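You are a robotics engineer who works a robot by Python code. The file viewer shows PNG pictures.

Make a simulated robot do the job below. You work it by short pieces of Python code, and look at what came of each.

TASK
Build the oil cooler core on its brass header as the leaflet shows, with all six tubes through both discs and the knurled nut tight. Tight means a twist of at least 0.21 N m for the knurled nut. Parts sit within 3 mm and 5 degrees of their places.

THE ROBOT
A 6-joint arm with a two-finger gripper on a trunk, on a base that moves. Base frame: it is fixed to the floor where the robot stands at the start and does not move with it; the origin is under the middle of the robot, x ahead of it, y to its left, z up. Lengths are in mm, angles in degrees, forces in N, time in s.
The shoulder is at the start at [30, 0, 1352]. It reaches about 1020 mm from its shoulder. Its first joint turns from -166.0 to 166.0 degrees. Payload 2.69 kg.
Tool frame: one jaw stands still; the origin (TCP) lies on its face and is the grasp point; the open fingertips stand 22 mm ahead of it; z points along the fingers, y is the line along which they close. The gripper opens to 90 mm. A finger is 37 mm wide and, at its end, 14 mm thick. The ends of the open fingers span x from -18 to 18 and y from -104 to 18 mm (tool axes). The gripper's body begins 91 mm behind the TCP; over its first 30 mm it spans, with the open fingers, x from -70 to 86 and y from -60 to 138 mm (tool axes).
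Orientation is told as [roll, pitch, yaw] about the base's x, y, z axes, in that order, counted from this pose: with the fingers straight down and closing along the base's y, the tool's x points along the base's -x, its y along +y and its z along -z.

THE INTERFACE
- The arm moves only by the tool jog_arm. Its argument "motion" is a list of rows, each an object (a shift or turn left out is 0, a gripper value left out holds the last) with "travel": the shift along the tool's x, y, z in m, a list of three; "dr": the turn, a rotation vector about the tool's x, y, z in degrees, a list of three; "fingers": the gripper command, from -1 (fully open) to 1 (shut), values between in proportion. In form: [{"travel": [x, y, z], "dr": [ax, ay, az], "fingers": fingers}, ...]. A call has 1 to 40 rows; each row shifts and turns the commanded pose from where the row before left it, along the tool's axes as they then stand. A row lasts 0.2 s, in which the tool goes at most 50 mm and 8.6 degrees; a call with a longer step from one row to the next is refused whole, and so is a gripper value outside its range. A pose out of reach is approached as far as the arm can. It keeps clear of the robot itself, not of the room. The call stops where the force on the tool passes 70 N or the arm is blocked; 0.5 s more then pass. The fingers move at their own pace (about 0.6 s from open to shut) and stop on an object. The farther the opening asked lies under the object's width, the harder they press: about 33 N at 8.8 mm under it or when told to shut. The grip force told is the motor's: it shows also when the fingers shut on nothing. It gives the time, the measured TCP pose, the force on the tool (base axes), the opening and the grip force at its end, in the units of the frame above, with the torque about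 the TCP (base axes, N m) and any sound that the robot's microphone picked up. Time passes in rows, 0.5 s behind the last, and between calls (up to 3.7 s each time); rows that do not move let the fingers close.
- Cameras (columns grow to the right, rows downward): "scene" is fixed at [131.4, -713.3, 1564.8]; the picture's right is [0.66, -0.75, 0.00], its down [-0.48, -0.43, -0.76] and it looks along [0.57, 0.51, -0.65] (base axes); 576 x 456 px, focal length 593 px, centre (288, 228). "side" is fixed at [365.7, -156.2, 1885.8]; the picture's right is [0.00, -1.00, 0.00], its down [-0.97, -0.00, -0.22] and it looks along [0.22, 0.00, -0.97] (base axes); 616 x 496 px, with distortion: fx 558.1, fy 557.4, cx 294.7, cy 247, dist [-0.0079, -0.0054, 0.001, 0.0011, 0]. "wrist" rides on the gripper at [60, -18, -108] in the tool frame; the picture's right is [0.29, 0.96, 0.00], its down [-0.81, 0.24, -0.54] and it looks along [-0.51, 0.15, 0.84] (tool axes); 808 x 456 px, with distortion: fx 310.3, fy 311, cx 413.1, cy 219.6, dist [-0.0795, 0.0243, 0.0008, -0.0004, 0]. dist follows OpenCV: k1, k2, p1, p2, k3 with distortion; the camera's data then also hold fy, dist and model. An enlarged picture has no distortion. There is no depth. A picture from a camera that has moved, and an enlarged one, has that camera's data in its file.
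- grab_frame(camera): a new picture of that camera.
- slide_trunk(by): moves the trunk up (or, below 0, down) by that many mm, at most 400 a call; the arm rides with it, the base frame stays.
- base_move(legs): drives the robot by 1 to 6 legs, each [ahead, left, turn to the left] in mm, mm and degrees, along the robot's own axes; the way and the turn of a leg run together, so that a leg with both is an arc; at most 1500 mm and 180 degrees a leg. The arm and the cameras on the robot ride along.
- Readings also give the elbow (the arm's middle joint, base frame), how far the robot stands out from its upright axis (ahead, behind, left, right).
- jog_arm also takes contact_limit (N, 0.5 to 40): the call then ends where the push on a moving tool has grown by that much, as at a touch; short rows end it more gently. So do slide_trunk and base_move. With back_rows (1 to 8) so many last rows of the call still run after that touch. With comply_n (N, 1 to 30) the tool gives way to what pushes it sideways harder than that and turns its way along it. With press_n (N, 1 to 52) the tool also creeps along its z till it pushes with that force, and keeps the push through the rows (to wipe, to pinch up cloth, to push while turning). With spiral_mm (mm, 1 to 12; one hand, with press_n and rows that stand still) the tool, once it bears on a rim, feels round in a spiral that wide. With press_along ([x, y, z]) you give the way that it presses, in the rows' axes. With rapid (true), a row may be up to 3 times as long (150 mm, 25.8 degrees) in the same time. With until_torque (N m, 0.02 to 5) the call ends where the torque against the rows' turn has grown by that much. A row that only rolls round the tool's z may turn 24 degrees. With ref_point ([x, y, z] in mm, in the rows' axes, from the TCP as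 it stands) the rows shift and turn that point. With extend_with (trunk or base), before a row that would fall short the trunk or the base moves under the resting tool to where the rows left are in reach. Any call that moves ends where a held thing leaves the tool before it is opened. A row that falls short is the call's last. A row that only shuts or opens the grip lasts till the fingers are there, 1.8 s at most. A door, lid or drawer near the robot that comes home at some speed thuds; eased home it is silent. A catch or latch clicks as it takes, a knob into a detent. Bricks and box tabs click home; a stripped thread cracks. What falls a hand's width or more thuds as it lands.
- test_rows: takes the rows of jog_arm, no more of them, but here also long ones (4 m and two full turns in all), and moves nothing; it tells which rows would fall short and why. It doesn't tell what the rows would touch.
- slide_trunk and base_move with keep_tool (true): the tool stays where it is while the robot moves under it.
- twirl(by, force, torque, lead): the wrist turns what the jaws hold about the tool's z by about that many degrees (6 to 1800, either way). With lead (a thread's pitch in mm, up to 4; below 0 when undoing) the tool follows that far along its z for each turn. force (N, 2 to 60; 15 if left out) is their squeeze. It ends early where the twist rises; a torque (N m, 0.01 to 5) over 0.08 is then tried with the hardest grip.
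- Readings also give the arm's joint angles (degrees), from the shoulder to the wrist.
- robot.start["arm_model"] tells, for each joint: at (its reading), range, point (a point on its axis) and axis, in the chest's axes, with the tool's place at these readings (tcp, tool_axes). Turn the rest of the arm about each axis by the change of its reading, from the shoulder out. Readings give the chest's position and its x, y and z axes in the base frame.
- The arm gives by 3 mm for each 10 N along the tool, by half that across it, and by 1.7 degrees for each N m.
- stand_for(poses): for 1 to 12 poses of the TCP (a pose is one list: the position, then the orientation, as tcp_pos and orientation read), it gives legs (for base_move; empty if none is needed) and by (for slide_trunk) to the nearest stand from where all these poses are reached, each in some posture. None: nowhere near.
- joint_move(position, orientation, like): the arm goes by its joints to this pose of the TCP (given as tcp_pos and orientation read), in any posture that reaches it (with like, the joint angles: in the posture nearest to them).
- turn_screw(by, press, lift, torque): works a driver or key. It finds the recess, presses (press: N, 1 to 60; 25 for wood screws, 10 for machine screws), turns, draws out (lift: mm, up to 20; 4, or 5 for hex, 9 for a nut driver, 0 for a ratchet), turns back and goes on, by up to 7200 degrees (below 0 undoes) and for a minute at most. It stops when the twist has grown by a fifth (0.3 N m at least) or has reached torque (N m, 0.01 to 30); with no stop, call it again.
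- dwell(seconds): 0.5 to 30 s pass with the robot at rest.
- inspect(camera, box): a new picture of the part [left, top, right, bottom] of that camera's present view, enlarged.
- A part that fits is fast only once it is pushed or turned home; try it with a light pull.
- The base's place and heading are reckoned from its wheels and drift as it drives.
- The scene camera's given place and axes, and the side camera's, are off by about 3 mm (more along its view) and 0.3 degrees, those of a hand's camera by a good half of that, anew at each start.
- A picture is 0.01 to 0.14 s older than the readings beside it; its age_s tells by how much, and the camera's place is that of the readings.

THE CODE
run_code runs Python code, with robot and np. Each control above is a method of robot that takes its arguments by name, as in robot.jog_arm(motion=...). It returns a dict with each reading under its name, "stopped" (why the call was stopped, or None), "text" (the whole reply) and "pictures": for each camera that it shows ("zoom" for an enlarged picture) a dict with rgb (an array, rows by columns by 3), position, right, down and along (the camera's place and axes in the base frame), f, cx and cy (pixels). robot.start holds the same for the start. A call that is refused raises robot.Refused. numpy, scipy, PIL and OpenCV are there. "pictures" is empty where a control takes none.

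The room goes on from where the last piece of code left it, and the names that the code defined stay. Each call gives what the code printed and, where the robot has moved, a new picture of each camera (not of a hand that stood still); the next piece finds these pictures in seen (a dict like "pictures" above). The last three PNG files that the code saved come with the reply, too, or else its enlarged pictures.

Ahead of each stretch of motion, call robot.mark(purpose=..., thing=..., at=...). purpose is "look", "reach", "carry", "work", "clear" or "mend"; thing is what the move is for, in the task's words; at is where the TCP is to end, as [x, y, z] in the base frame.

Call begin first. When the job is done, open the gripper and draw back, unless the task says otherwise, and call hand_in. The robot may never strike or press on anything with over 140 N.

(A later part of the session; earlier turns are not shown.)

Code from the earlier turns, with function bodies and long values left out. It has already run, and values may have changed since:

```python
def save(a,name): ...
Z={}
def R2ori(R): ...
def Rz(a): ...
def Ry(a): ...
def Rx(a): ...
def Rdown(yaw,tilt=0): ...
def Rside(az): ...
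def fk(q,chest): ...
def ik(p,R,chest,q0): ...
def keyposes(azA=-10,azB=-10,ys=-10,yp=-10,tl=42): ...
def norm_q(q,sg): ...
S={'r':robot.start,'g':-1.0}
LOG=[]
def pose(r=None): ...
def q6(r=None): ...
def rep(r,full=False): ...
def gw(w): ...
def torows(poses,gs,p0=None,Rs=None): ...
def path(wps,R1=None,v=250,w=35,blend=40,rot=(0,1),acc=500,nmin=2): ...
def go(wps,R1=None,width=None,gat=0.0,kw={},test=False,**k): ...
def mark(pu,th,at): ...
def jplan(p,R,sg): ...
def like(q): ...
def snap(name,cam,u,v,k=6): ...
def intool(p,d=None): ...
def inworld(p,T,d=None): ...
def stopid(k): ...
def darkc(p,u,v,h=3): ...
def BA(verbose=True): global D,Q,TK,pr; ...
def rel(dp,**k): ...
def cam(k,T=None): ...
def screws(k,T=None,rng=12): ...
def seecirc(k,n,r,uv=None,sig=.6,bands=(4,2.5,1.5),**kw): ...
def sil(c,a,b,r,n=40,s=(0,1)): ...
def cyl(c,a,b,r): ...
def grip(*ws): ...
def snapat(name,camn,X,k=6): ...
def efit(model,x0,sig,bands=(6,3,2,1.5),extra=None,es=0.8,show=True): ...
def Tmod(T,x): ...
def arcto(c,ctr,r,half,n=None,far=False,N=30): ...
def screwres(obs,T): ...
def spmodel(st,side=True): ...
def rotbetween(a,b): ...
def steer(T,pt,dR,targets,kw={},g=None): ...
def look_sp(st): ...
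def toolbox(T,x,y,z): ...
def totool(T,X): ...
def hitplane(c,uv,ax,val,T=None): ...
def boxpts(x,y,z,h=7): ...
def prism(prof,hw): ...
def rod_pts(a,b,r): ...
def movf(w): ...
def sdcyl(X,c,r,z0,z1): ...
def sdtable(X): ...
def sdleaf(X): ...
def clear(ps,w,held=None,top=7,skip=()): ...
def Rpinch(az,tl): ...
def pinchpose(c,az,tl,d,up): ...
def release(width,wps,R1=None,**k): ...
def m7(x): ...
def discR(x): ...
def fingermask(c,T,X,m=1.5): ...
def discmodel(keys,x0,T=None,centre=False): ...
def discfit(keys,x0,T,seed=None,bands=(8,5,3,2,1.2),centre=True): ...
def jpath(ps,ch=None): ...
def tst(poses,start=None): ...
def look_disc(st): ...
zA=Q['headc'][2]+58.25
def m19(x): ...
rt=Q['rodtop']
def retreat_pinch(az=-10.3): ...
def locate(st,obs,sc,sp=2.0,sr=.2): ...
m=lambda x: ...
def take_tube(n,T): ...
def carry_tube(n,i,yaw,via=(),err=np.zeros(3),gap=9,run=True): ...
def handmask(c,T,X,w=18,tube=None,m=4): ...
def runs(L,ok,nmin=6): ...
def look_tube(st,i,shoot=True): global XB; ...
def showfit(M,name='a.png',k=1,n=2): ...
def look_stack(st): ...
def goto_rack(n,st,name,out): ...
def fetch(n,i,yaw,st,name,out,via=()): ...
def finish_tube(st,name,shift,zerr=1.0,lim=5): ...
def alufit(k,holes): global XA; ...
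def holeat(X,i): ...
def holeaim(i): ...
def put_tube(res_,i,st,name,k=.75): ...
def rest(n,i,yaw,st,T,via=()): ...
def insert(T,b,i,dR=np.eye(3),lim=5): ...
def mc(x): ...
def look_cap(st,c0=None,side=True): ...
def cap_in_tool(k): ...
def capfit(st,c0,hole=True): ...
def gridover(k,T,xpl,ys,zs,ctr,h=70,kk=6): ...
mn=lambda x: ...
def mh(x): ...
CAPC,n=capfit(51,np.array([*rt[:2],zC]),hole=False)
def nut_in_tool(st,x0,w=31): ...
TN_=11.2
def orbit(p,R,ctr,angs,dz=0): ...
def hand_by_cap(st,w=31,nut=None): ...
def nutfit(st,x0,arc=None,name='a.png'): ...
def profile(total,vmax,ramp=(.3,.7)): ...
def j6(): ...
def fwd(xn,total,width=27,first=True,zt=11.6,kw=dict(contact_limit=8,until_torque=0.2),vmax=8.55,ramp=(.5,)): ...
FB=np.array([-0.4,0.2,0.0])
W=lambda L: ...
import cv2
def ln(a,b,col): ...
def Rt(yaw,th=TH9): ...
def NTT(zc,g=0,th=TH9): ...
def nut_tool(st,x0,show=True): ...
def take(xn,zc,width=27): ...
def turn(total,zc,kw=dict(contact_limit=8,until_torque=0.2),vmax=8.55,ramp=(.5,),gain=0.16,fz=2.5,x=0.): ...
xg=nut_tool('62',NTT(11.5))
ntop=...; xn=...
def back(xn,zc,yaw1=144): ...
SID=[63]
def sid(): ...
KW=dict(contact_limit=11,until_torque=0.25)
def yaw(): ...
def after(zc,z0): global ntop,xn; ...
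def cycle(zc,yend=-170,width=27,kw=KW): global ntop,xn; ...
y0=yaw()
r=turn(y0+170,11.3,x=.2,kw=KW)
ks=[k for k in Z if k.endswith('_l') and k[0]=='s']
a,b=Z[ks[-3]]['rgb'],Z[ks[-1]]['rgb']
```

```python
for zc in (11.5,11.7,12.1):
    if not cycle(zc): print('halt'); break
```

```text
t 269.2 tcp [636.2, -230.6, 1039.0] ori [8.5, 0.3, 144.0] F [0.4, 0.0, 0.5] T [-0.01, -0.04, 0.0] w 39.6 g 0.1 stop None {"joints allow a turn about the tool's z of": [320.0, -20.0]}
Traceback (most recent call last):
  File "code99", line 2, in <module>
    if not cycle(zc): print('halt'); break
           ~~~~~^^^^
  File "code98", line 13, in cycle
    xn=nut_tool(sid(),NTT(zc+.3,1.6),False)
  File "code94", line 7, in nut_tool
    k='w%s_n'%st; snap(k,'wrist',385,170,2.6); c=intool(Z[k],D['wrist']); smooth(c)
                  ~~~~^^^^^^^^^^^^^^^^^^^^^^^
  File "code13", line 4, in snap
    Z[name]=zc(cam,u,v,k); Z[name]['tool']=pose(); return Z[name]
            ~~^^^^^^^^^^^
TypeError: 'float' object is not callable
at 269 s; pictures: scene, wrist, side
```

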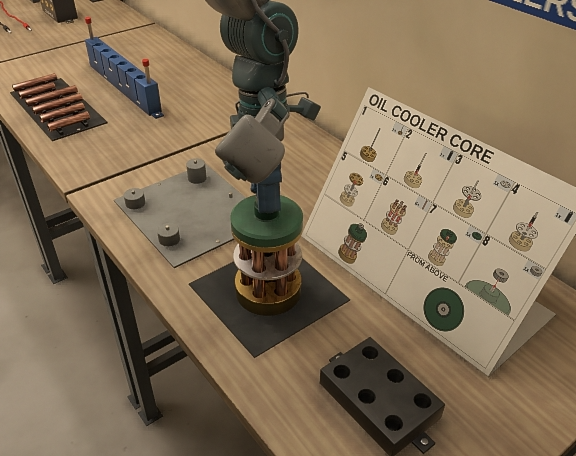

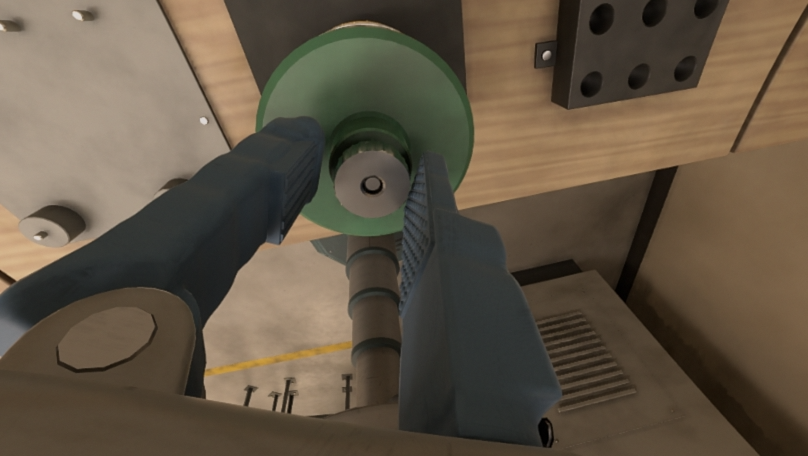

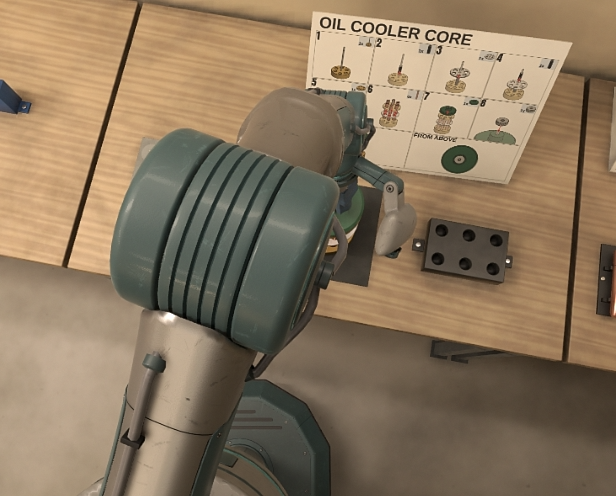

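```python
import linecache, ast
src=None
for i in range(0,100):
    t=''.join(linecache.getlines('code%d'%i))
    if 'def zc(' in t:
        for nd in ast.parse(t).body:
            if isinstance(nd,ast.FunctionDef) and nd.name=='zc': src=ast.get_source_segment(t,nd); print(i,src)
exec(src,globals())
xn=nut_tool(sid(),NTT(11.8,1.6))
```

```text
3 def zc(cam,u,v,k=6):
    W,H={'scene':(576,456),'side':(616,496),'wrist':(808,456)}[cam]
    w,h=W/k,H/k
    l=int(round(min(max(u-w/2,0),W-w))); t=int(round(min(max(v-h/2,0),H-h)))
    return zoom(cam,[l,t,int(l+round(w)),int(t+round(h))])
nut in tool [ -0.1  -17.51   8.08   0.2    0.01] off [-0.1  -0.02 -0.95]
at 269 s; pictures: c.png
```

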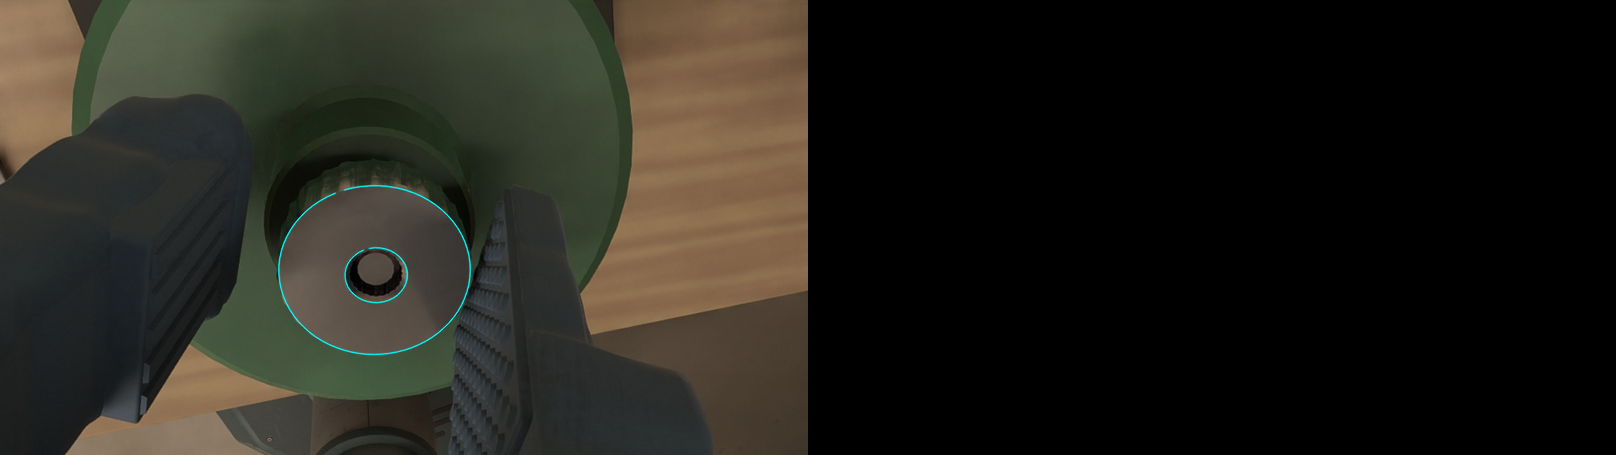

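```python
def stroke(h,yend=-170,width=27,kw=KW,**k):
    global xn
    r=take(xn,h,width); xn=nut_tool(sid(),NTT(h),False)
    if not(30<r['gripper_width']<33 and np.linalg.norm(r['ft_force'])<8): return False
    y0=yaw(); r=turn(y0-yend,h,x=xn[0]*.7,kw=kw,**k)
    return after(h,ntop[2]-1.25*(y0-yaw())/360)
print(stroke(11.5) and cycle(11.7) and cycle(12.1))
```

```text
t 269.9 tcp [637.8, -229.7, 1039.2] ori [8.5, 0.2, 144.0] F [-1.1, -1.5, -0.1] T [0.02, 0.02, 0.05] w 30.9 g 15.4 stop None {"joints allow a turn about the tool's z of": [320.0, -20.0]}
nut in tool [  0.22 -15.94   8.71   0.18   0.1 ] off [ 0.22 -0.04 -0.27]
t 281.6 tcp [646.4, -231.3, 1037.7] ori [8.4, -0.1, -169.9] F [1.0, -0.5, 2.4] T [-0.01, 0.0, 0.04] w 30.7 g 14.9 stop None {"joints allow a turn about the tool's z of": [10.0, -330.0]}
nut in tool [ -0.   -15.81   7.95   0.12   0.29] off [-0.    0.1  -1.03]
curves [(12, 0.08), (22, 0.04)]
x [ 645.82 -218.27 1028.39] sd [0.15 0.15 0.16]
nut top [-0.02  0.02  2.29] gap 4.73 j6 164.0
t 286.1 tcp [634.8, -231.2, 1040.4] ori [8.2, -0.1, 144.1] F [-0.4, 0.5, 0.7] T [0.01, 0.0, 0.02] w 39.9 g 0.0 stop None {"joints allow a turn about the tool's z of": [320.0, -20.0]}
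nut in tool [  0.12 -18.01   8.87   0.4   -0.12] off [ 0.12 -0.53 -0.36]
t 286.9 tcp [636.2, -229.5, 1039.2] ori [8.3, -0.1, 144.1] F [-2.6, -0.6, 2.0] T [-0.04, 0.05, 0.01] w 31.6 g 14.8 stop None {"joints allow a turn about the tool's z of": [320.0, -20.0]}
nut in tool [  0.32 -16.15   9.24   0.27   0.16] off [ 0.32 -0.25  0.05]
t 289.4 tcp [630.4, -219.4, 1039.9] ori [8.0, 0.0, 94.9] F [-1.5, 1.4, 1.5] T [0.03, 0.0, 0.01] w 31.3 g 13.5 stop stopped in row 8: the torque grew by the amount asked; the commanded pose is now the measured one {"joints allow a turn about the tool's z of": [280.0, -60.0], 'stopped in row 8': 'the torque grew by the amount asked; the commanded pose is now the measured one'}
nut in tool [  0.77 -16.04   9.74   0.08  -0.07] off [ 0.77 -0.14  0.56]
curves [(10, 0.18), (9, 0.13)]
x [ 645.88 -218.35 1028.48] sd [0.16 0.15 0.17]
nut top [ 0.04 -0.05  2.38] gap 4.82 j6 -112.0
False
at 289 s; pictures: scene, wrist, side, c.png, a.png
```

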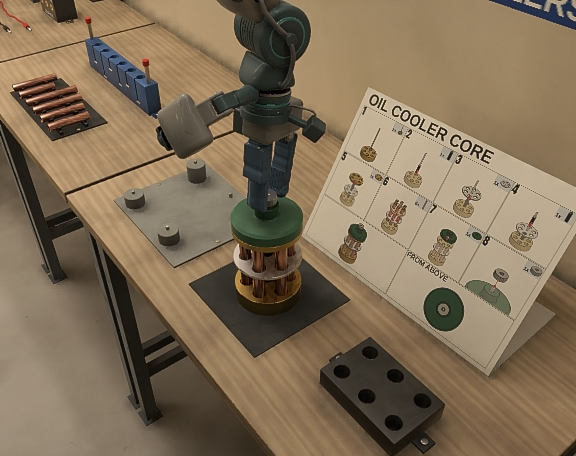

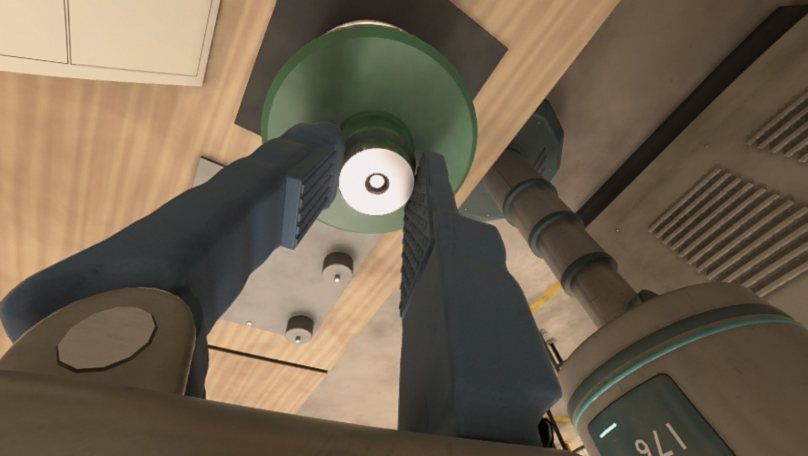

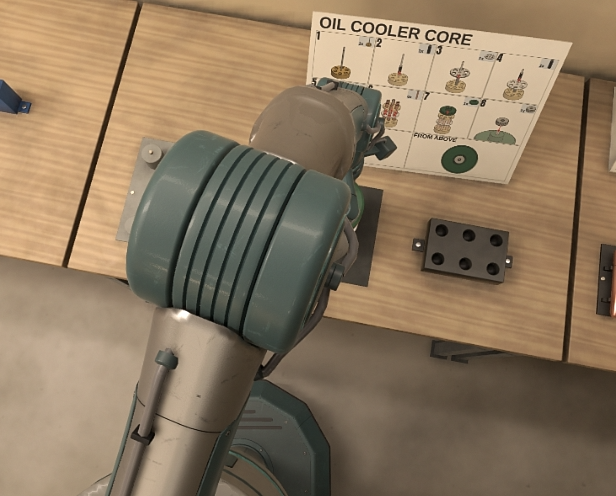

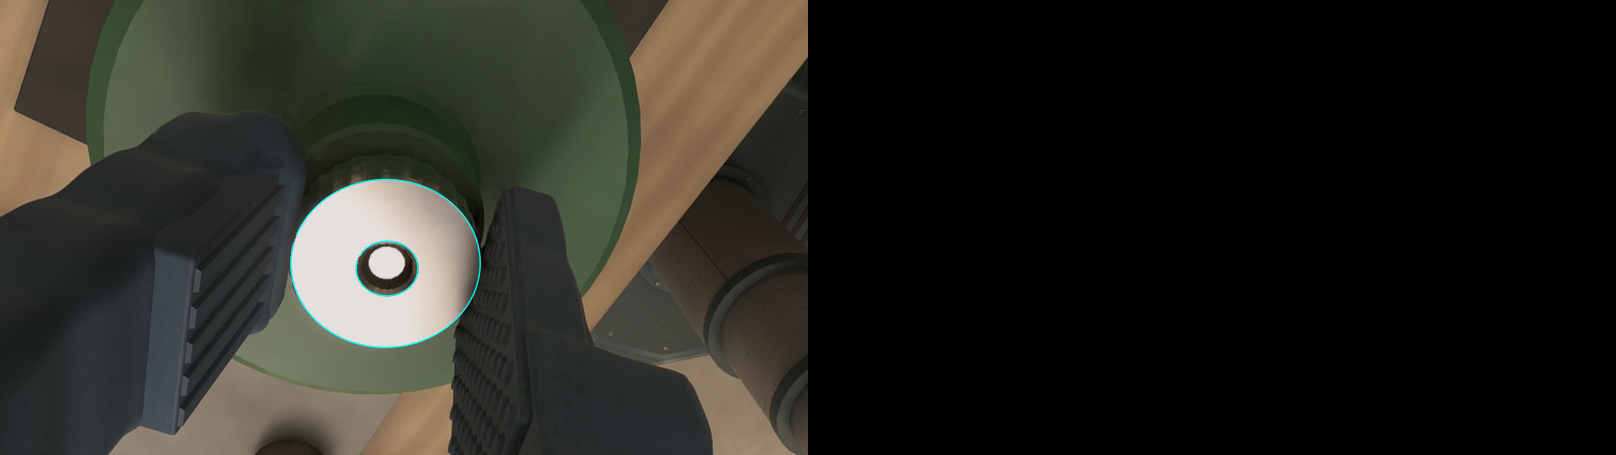

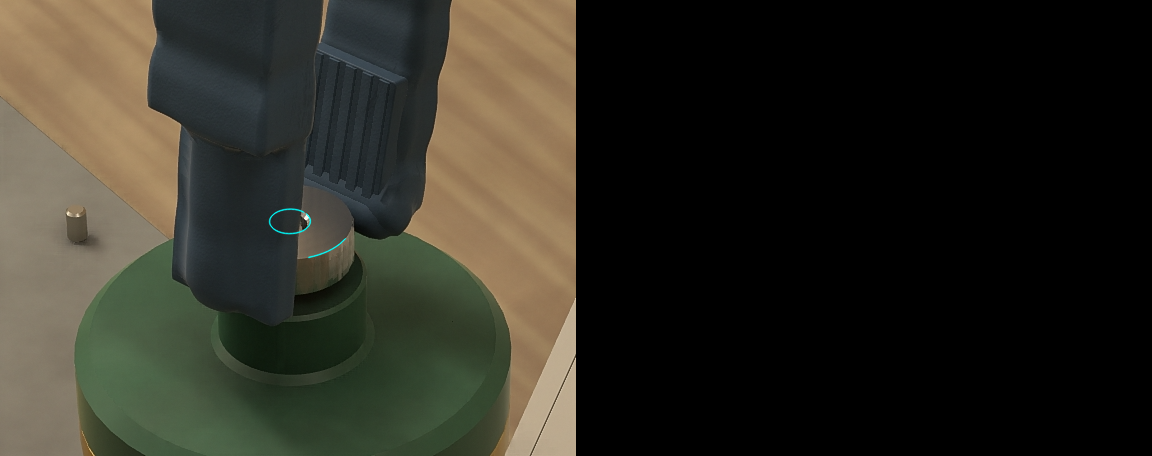

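```python
print([k for k in Z if any(s in k for s in ('49','50','51','52','53'))], [k for k in Z if 'n' in k.split('_')[-1] and k[0]!='w'])
ks=[k for k in Z if k.endswith('_l') and k[0]=='s']; print(ks[-3:])
a,b=Z['s70_l']['rgb'],Z[ks[-1]]['rgb']
save(np.hstack([Z[ks[-2]]['rgb'],b,np.clip(128+2*(a.astype(int)-b),0,255).astype(np.uint8)]),'a.png')
snap('leaf8','scene',519,284,6); snap('leaf0','scene',355,243,6)
br=lambda im:(255*(im/255.)**.6).astype(np.uint8)
ims=[Z['leaf8']['rgb'],Z['leaf0']['rgb']]+[br(Z[k]['rgb']) for k in Z if k[0]=='s' and any(s in k for s in ('51','52','53'))]
ims+= [ims[0]*0]*((-len(ims))%3)
save(np.vstack([np.hstack(ims[i:i+3]) for i in range(0,len(ims),3)]),'b.png')
for l in LOG[-5:]: print(l['text'],'\n')
```

```text
['w49_a', 's49_g', 's49_r', 'd49_r', 'w49_b', 'w50_a', 's50_g', 's50_r', 'd50_r', 'w51_a', 's51_g', 's51_r', 'd51_r', 'w52_n', 'w53_n', 'w53_a', 's53_r', 'd53_r'] ['s_nut', 'd_nut']
['s70_l', 's74_l', 's77_l']
clock: 269.9
tcp_pos: [637.8, -229.7, 1039.2]
orientation: [8.5, 0.2, 144.0]
ft_force: [-1.1, -1.5, -0.1]
torque: [0.02, 0.02, 0.05]
gripper_width: 30.9
grasp_force: 15.4
joint angles: [20.2, 51.4, 0.0, 96.8, -14.6, 34.7, -152.0]
elbow: [437.2, -117.8, 1571.7]
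joints allow a turn about the tool's z of: [320.0, -20.0]
trunk travel left (down, up): [-421.0, 119.0]
robot x, y, heading: [86.1, -1.3, -0.2]
stands out: [645.0, 270.0, 270.0, 328.0]
chest position: [89.5, -1.1, 1351.3]
chest axes: [[1.0, -0.0014, -0.0033], [0.0014, 1.0, 0.0014], [0.0033, -0.0014, 1.0]] 

clock: 281.6
tcp_pos: [646.4, -231.3, 1037.7]
orientation: [8.4, -0.1, -169.9]
ft_force: [1.0, -0.5, 2.4]
torque: [-0.01, 0.0, 0.04]
gripper_width: 30.7
grasp_force: 14.9
joint angles: [20.5, 50.1, 0.0, 100.0, -16.7, 26.2, 164.0]
elbow: [428.6, -117.8, 1584.3]
joints allow a turn about the tool's z of: [10.0, -330.0]
trunk travel left (down, up): [-421.0, 119.0]
robot x, y, heading: [86.1, -1.3, -0.2]
stands out: [642.0, 270.0, 270.0, 373.0]
chest position: [89.5, -1.0, 1351.3]
chest axes: [[1.0, -0.0013, -0.0034], [0.0013, 1.0, 0.0012], [0.0034, -0.0012, 1.0]] 

clock: 286.1
tcp_pos: [634.8, -231.2, 1040.4]
orientation: [8.2, -0.1, 144.1]
ft_force: [-0.4, 0.5, 0.7]
torque: [0.01, 0.0, 0.02]
gripper_width: 39.9
grasp_force: 0.0
joint angles: [20.6, 51.3, 0.0, 96.7, -14.0, 34.8, -153.0]
elbow: [433.2, -118.4, 1576.8]
joints allow a turn about the tool's z of: [320.0, -20.0]
trunk travel left (down, up): [-421.0, 119.0]
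robot x, y, heading: [86.1, -1.3, -0.2]
stands out: [644.0, 270.0, 270.0, 330.0]
chest position: [89.7, -0.9, 1351.3]
chest axes: [[1.0, -0.0013, -0.0035], [0.0013, 1.0, 0.0012], [0.0035, -0.0012, 1.0]] 

clock: 286.9
tcp_pos: [636.2, -229.5, 1039.2]
orientation: [8.3, -0.1, 144.1]
ft_force: [-2.6, -0.6, 2.0]
torque: [-0.04, 0.05, 0.01]
gripper_width: 31.6
grasp_force: 14.8
joint angles: [20.3, 51.4, 0.0, 96.5, -14.2, 35.1, -152.6]
elbow: [437.0, -119.7, 1574.4]
joints allow a turn about the tool's z of: [320.0, -20.0]
trunk travel left (down, up): [-421.0, 119.0]
robot x, y, heading: [86.0, -1.3, -0.2]
stands out: [646.0, 270.0, 270.0, 328.0]
chest position: [87.5, -2.7, 1352.1]
chest axes: [[1.0, -0.0013, -0.003], [0.0014, 1.0, 0.0012], [0.003, -0.0012, 1.0]] 

clock: 289.4
tcp_pos: [630.4, -219.4, 1039.9]
orientation: [8.0, 0.0, 94.9]
ft_force: [-1.5, 1.4, 1.5]
torque: [0.03, 0.0, 0.01]
gripper_width: 31.3
grasp_force: 13.5
joint angles: [21.4, 52.4, 0.0, 94.0, -5.5, 40.7, -112.0]
elbow: [435.6, -126.1, 1569.2]
joints allow a turn about the tool's z of: [280.0, -60.0]
trunk travel left (down, up): [-421.0, 119.0]
robot x, y, heading: [86.1, -1.2, -0.2]
stands out: [638.0, 270.0, 270.0, 302.0]
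chest position: [87.9, -2.4, 1352.1]
chest axes: [[1.0, -0.0012, -0.0032], [0.0012, 1.0, 0.001], [0.0032, -0.001, 1.0]]
stopped in row 8: the torque grew by the amount asked; the commanded pose is now the measured one
at 289 s; pictures: a.png, b.png
```

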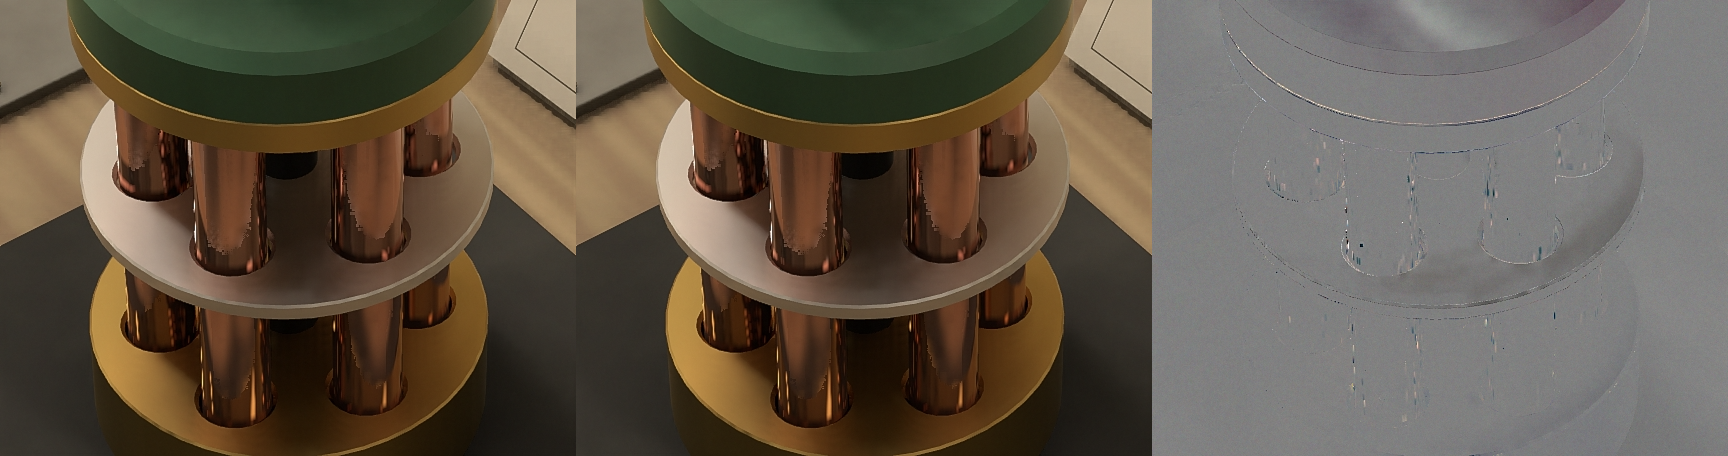

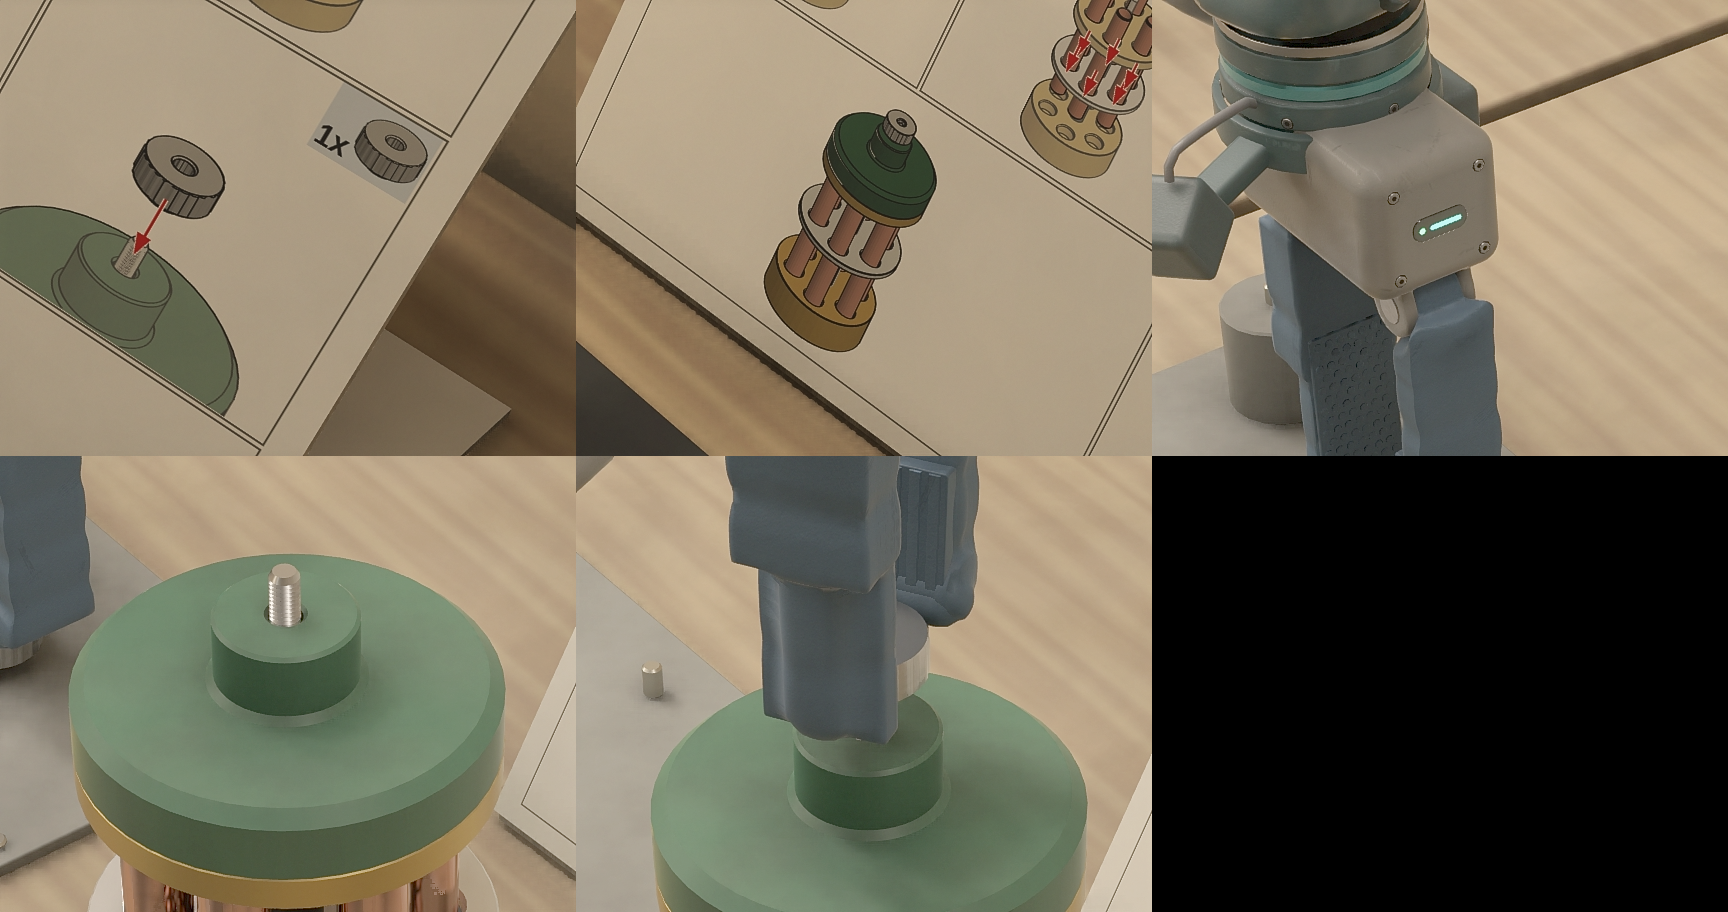

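```python
snap('leaf0d','scene',358,228,6)
def crop(im,u,v,w=150,h=120,k=4): 
    u=int(np.clip(u,w/2,im.shape[1]-w/2)); v=int(np.clip(v,h/2,im.shape[0]-h/2))
    return cv2.resize(br(im)[v-h//2:v+h//2,u-w//2:u+w//2],None,fx=k,fy=k,interpolation=cv2.INTER_CUBIC)
save(np.vstack([np.hstack([crop(Z['leaf0d']['rgb'],303,228),crop(Z['s55_r']['rgb'],290,265),crop(Z['s56_r']['rgb'],290,265)]),np.hstack([crop(Z['s_nut']['rgb'],288,228,200,160,3),crop(Z['s63_r']['rgb'],290,265),crop(Z['s51_r']['rgb'],290,160)])]),'a.png')
save(np.hstack([br(Z['w50_a']['rgb'])[:450],br(Z['w49_b']['rgb'])[:450]]),'b.png')
# how far did the cap's edges go down between stop 70 and now
def shift(a,b,box):
    l,t,r_,bt=box; A=cv2.GaussianBlur(a.astype(float).mean(2),(0,0),1.5)[t:bt,l:r_]; B=cv2.GaussianBlur(b.astype(float).mean(2),(0,0),1.5)[t:bt,l:r_]
    gy,gx=np.gradient((A+B)/2); M=np.c_[-gy.ravel(),A.ravel(),np.ones(A.size)]
    return np.linalg.lstsq(M,(B-A).ravel(),rcond=None)[0][0]
for k in ('s67_l','s74_l','s77_l'): print(k,'cap rim px',round(shift(Z['s70_l']['rgb'],Z[k]['rgb'],(200,105,380,132)),2),'header px',round(shift(Z['s70_l']['rgb'],Z[k]['rgb'],(100,400,190,450)),2))
```

```text
s67_l cap rim px -0.02 header px 0.0
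s74_l cap rim px 0.38 header px 0.0
s77_l cap rim px 0.2 header px 0.01
at 289 s; pictures: a.png, b.png
```

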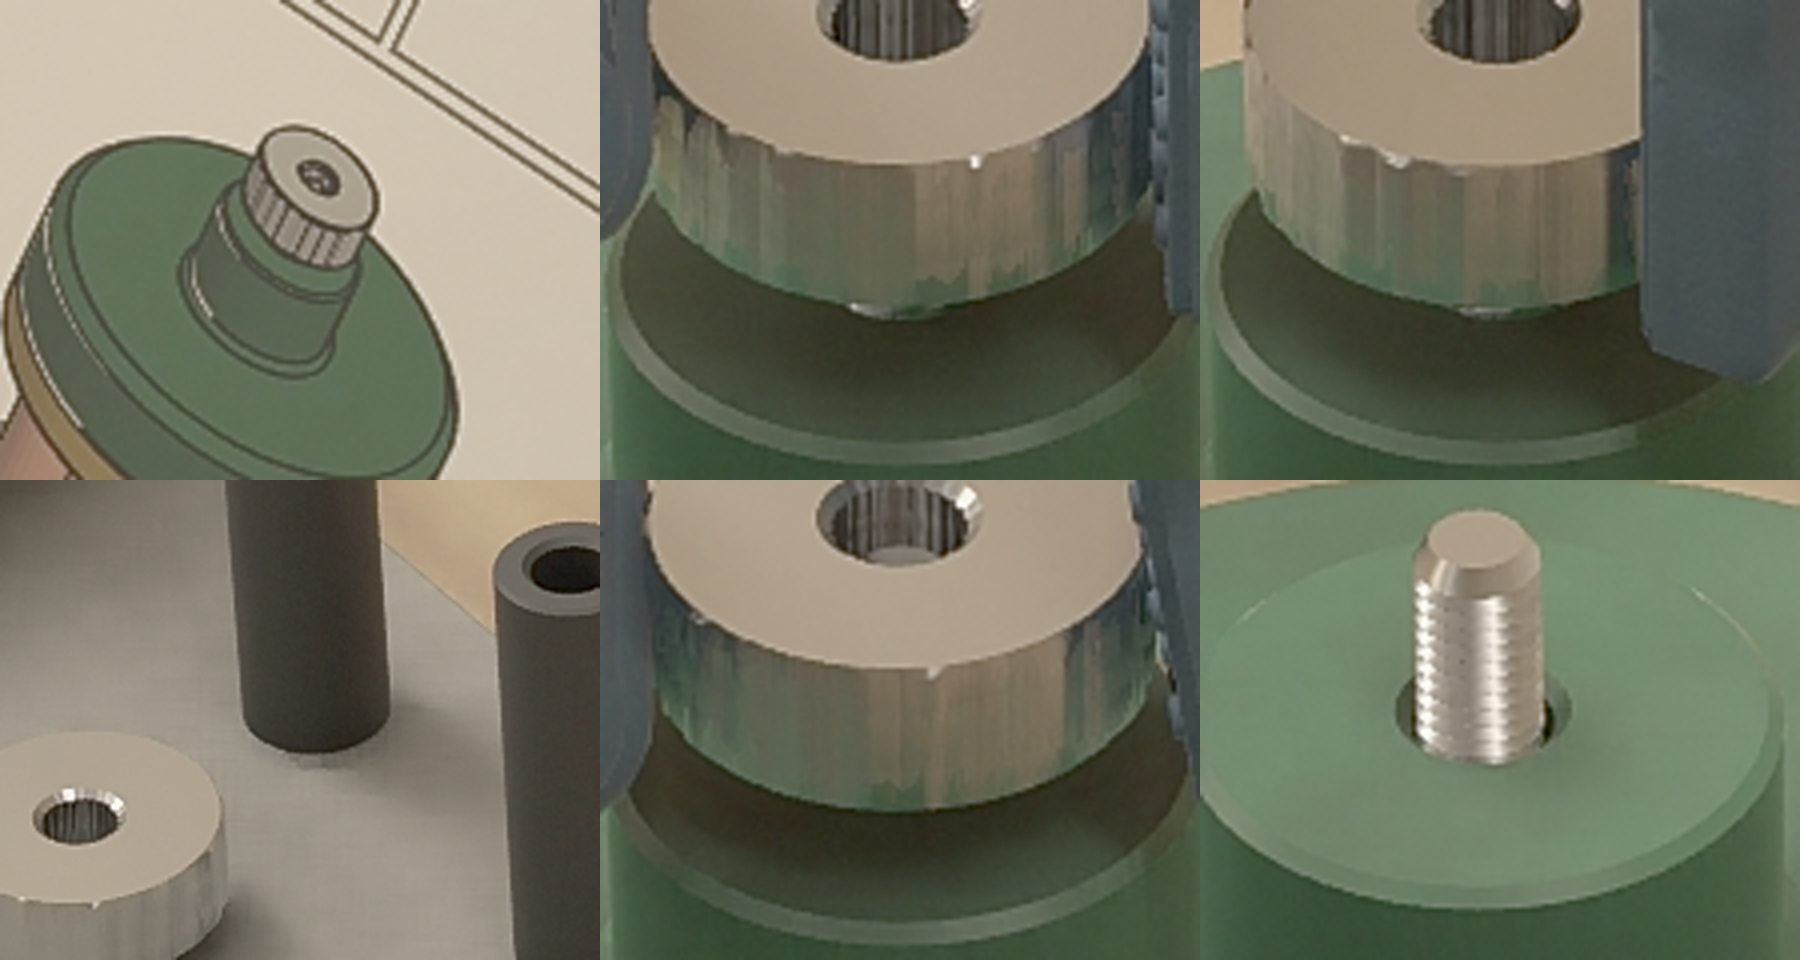

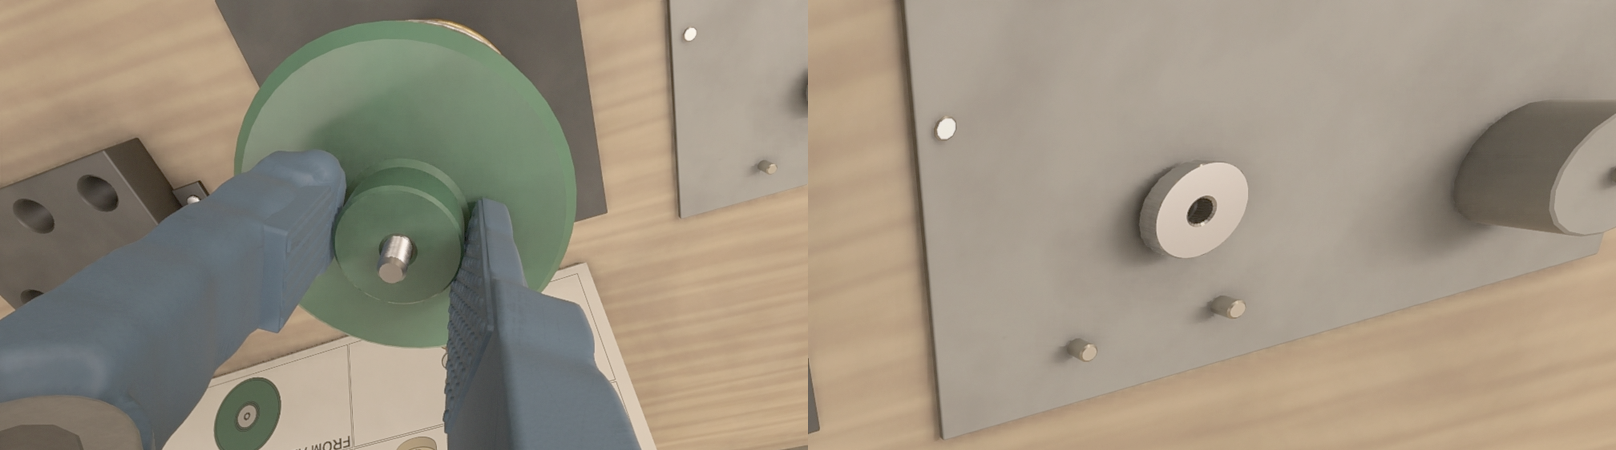

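```python
p,R=pose(); F=np.array(S['r']['ft_force'])-FB
q=p+[.15*F[0],.15*F[1],-1.0]
mark('work','knurled nut',q)
r=rep(robot.jog_arm(motion=torows([(q,R),(q,R)],[None,gw(20)])))
xn=nut_tool(sid(),NTT(12),False)
snap('wk0','wrist',378,160,6)
y0=yaw()
r=turn(58,12,x=xn[0]*.7,kw=dict(contact_limit=8,until_torque=0.36),vmax=1.5,fz=4.5); print(r['text']); print('turned',y0-yaw())
after(12,ntop[2]); k='s%s_l'%S['st']
print(k,'cap rim px',round(shift(Z['s70_l']['rgb'],Z[k]['rgb'],(200,105,380,132)),2))
snap('wk1','wrist',378,160,6)
a,b=Z['s70_l']['rgb'],Z[k]['rgb']
save(np.hstack([Z['s%s_r'%S['st']]['rgb'],b,np.clip(128+2*(a.astype(int)-b),0,255).astype(np.uint8)]),'a.png')
save(np.hstack([br(Z['wk0']['rgb']),br(Z['wk1']['rgb'])]),'b.png')
```

```text
t 290.0 tcp [630.6, -219.5, 1039.8] ori [8.1, -0.1, 95.0] F [-0.7, 2.8, 4.5] T [0.01, -0.01, 0.06] w 30.7 g 31.8 stop None {"joints allow a turn about the tool's z of": [280.0, -60.0]}
nut in tool [  0.71 -15.85   9.71   0.1   -0.06] off [0.71 0.06 0.22]
t 297.7 tcp [633.2, -209.5, 1039.8] ori [7.7, -0.3, 61.4] F [0.3, -1.1, 1.3] T [-0.09, -0.14, 0.03] w 30.5 g 30.6 stop stopped in row 25: the torque grew by the amount asked; the commanded pose is now the measured one {"joints allow a turn about the tool's z of": [250.0, -80.0], 'stopped in row 25': 'the torque grew by the amount asked; the commanded pose is now the measured one'}
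clock: 297.7
tcp_pos: [633.2, -209.5, 1039.8]
orientation: [7.7, -0.3, 61.4]
ft_force: [0.3, -1.1, 1.3]
torque: [-0.09, -0.14, 0.03]
gripper_width: 30.5
grasp_force: 30.6
joint angles: [22.4, 52.3, 0.0, 93.9, 1.7, 41.0, -85.2]
elbow: [432.9, -131.9, 1566.9]
joints allow a turn about the tool's z of: [250.0, -80.0]
trunk travel left (down, up): [-421.0, 119.0]
robot x, y, heading: [86.1, -1.3, -0.2]
stands out: [637.0, 270.0, 270.0, 302.0]
chest position: [90.3, -2.2, 1350.8]
chest axes: [[1.0, -0.0014, -0.0035], [0.0014, 1.0, 0.0014], [0.0035, -0.0014, 1.0]]
stopped in row 25: the torque grew by the amount asked; the commanded pose is now the measured one
turned 33.6
nut in tool [  2.34 -15.76  10.07  -0.2   -0.1 ] off [2.34 0.14 0.59]
curves [(10, -0.29), (20, 0.05), (32, 0.06)]
x [ 645.85 -218.31 1028.38] sd [0.15 0.15 0.16]
nut top [ 0.01 -0.01  2.28] gap 4.72 j6 -85.2
s79_l cap rim px 0.2
at 298 s; pictures: scene, wrist, side, c.png, a.png, b.png
```

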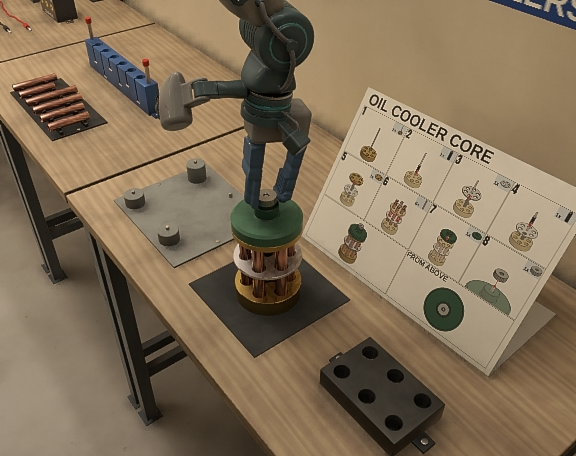

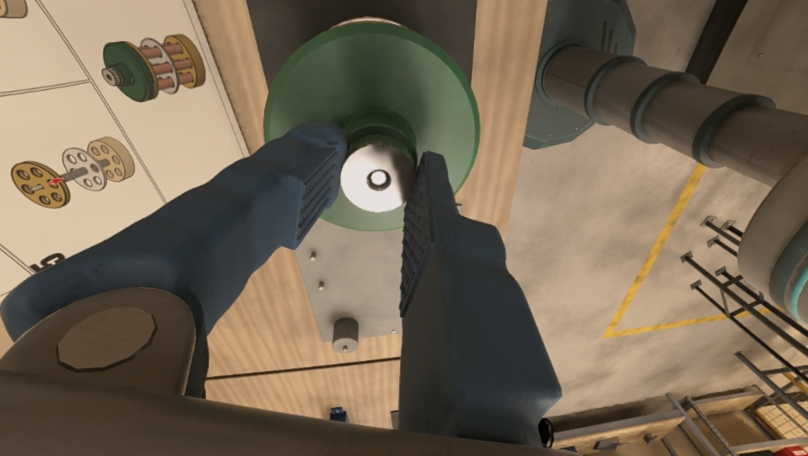

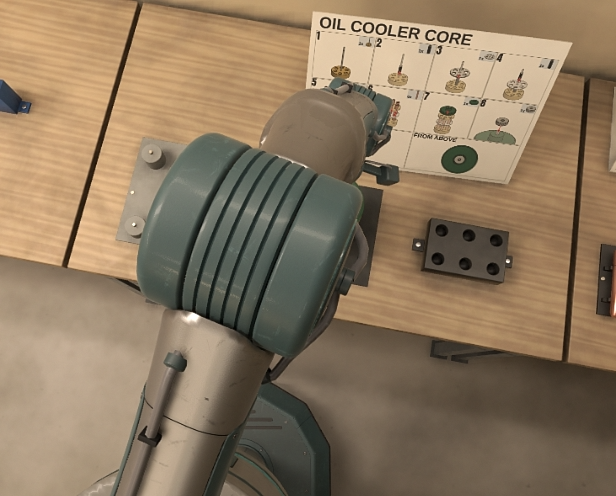

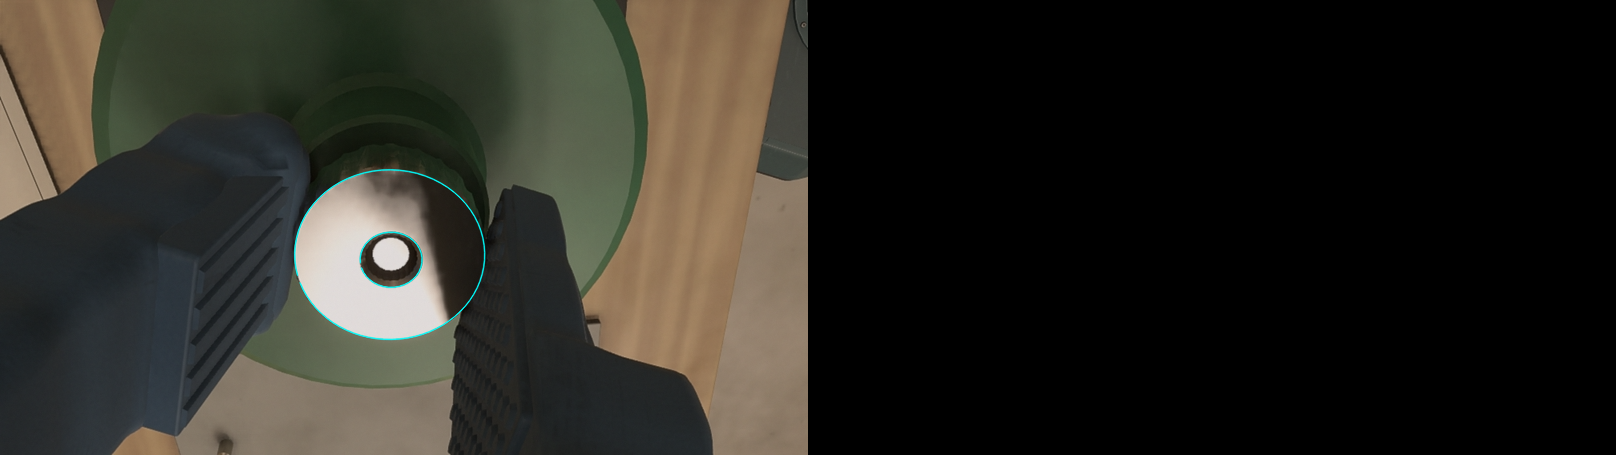

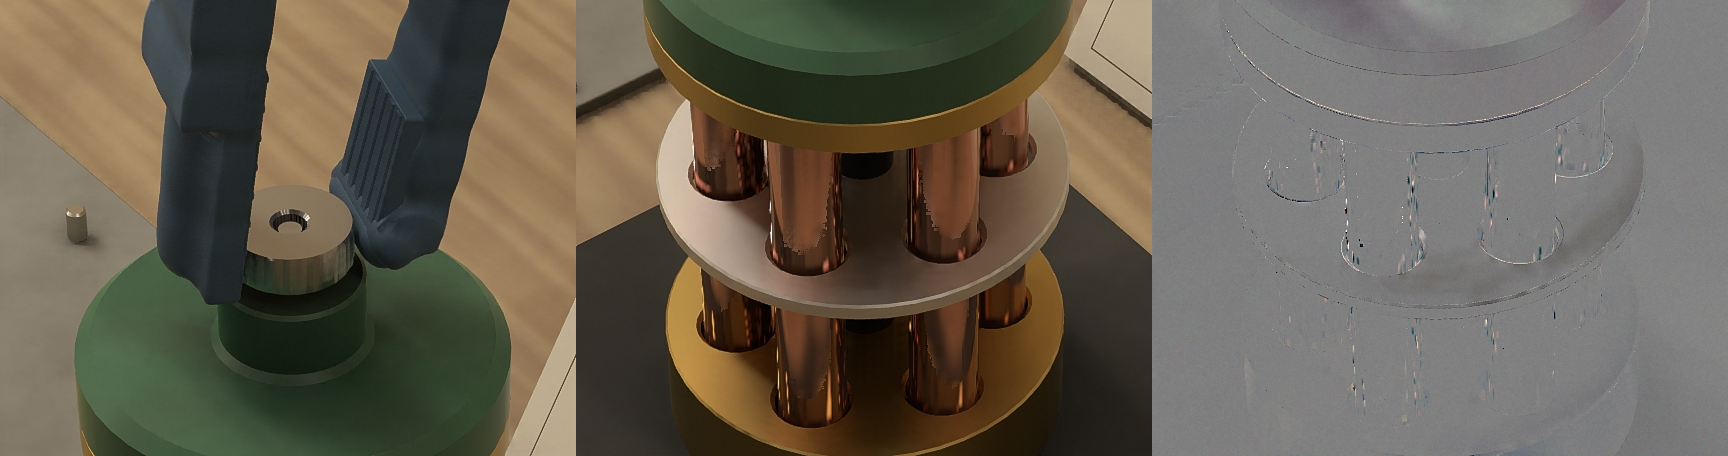

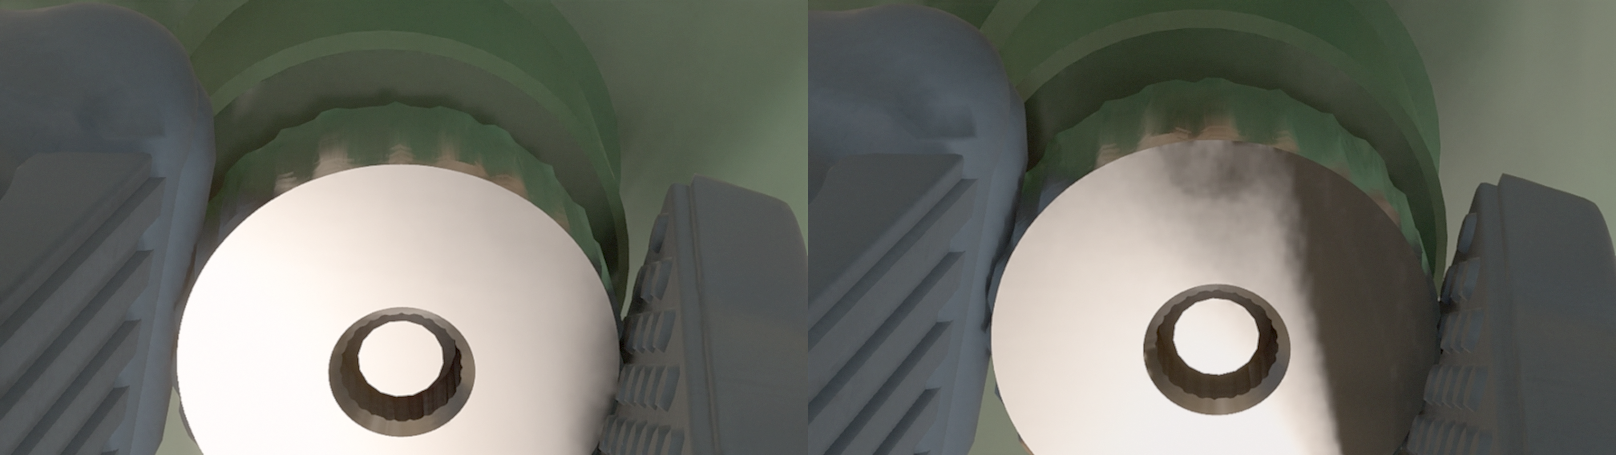

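```python
def nut_torque(r,xn):
    p,R=pose(r); F=np.array(r.get('mean force',r['ft_force']))-FB; Tq=np.array(r['torque']); arm=R@xn/1000
    t=(Tq-np.cross(arm,F))[2]; print('twist about rod %.3f  (at TCP %.2f)  F tool'%(t,Tq[2]),R.T@F); return t
def nudge(total,step=1.,hold=2,side=0.,fz=4.5,ut=0.6,gain=0.):
    p,R=pose(); F=np.array(S['r']['ft_force'])-FB
    p=p+np.clip([gain*F[0],gain*F[1],0.3*(F[2]-fz)],-1.2,1.2); top=p+R@np.array([xn[0],-15.7,xn[2]])
    A=np.arange(1,round(total/step)+1)*step
    ps=[(q+Rq[:,0]*side*a/total,Rq) for (q,Rq),a in zip(orbit(p,R,top,A,1.25),A)]; ps+=[ps[-1]]*hold
    mark('work','knurled nut',ps[-1][0])
    return rep(robot.jog_arm(motion=torows(ps,[None]*len(ps)),until_torque=ut,contact_limit=11))
r=nudge(4,gain=.12); print(r['text'])
xn=nut_tool(sid(),xn,False); nut_torque(r,xn)
snap('wk2','wrist',378,160,6)
save(np.hstack([br(Z['wk1']['rgb']),br(Z['wk2']['rgb'])]),'b.png')
```

```text
t 299.9 tcp [633.4, -208.5, 1039.4] ori [7.4, -0.1, 57.9] F [1.2, 2.7, 4.2] T [0.02, -0.15, 0.39] w 30.5 g 31.2 stop None {'mean force': [0.29, 3.61, 4.12], "joints allow a turn about the tool's z of": [250.0, -90.0]}
clock: 299.9
tcp_pos: [633.4, -208.5, 1039.4]
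orientation: [7.4, -0.1, 57.9]
ft_force: [1.2, 2.7, 4.2]
mean force: [0.29, 3.61, 4.12]
torque: [0.02, -0.15, 0.39]
gripper_width: 30.5
grasp_force: 31.2
joint angles: [22.5, 52.4, 0.0, 94.0, 2.1, 40.7, -82.2]
elbow: [432.9, -131.9, 1566.9]
joints allow a turn about the tool's z of: [250.0, -90.0]
trunk travel left (down, up): [-421.0, 119.0]
robot x, y, heading: [86.1, -1.2, -0.2]
stands out: [637.0, 270.0, 270.0, 300.0]
chest position: [90.5, -1.0, 1350.6]
chest axes: [[1.0, -0.0012, -0.0032], [0.0012, 1.0, 0.0006], [0.0032, -0.0006, 1.0]]
nut in tool [  2.74 -15.8   10.04  -0.11   0.11] off [ 0.4  -0.04 -0.04]
twist about rod 0.347  (at TCP 0.39)  F tool [-3.26  1.75 -3.92]
at 300 s; pictures: scene, wrist, side, b.png
```

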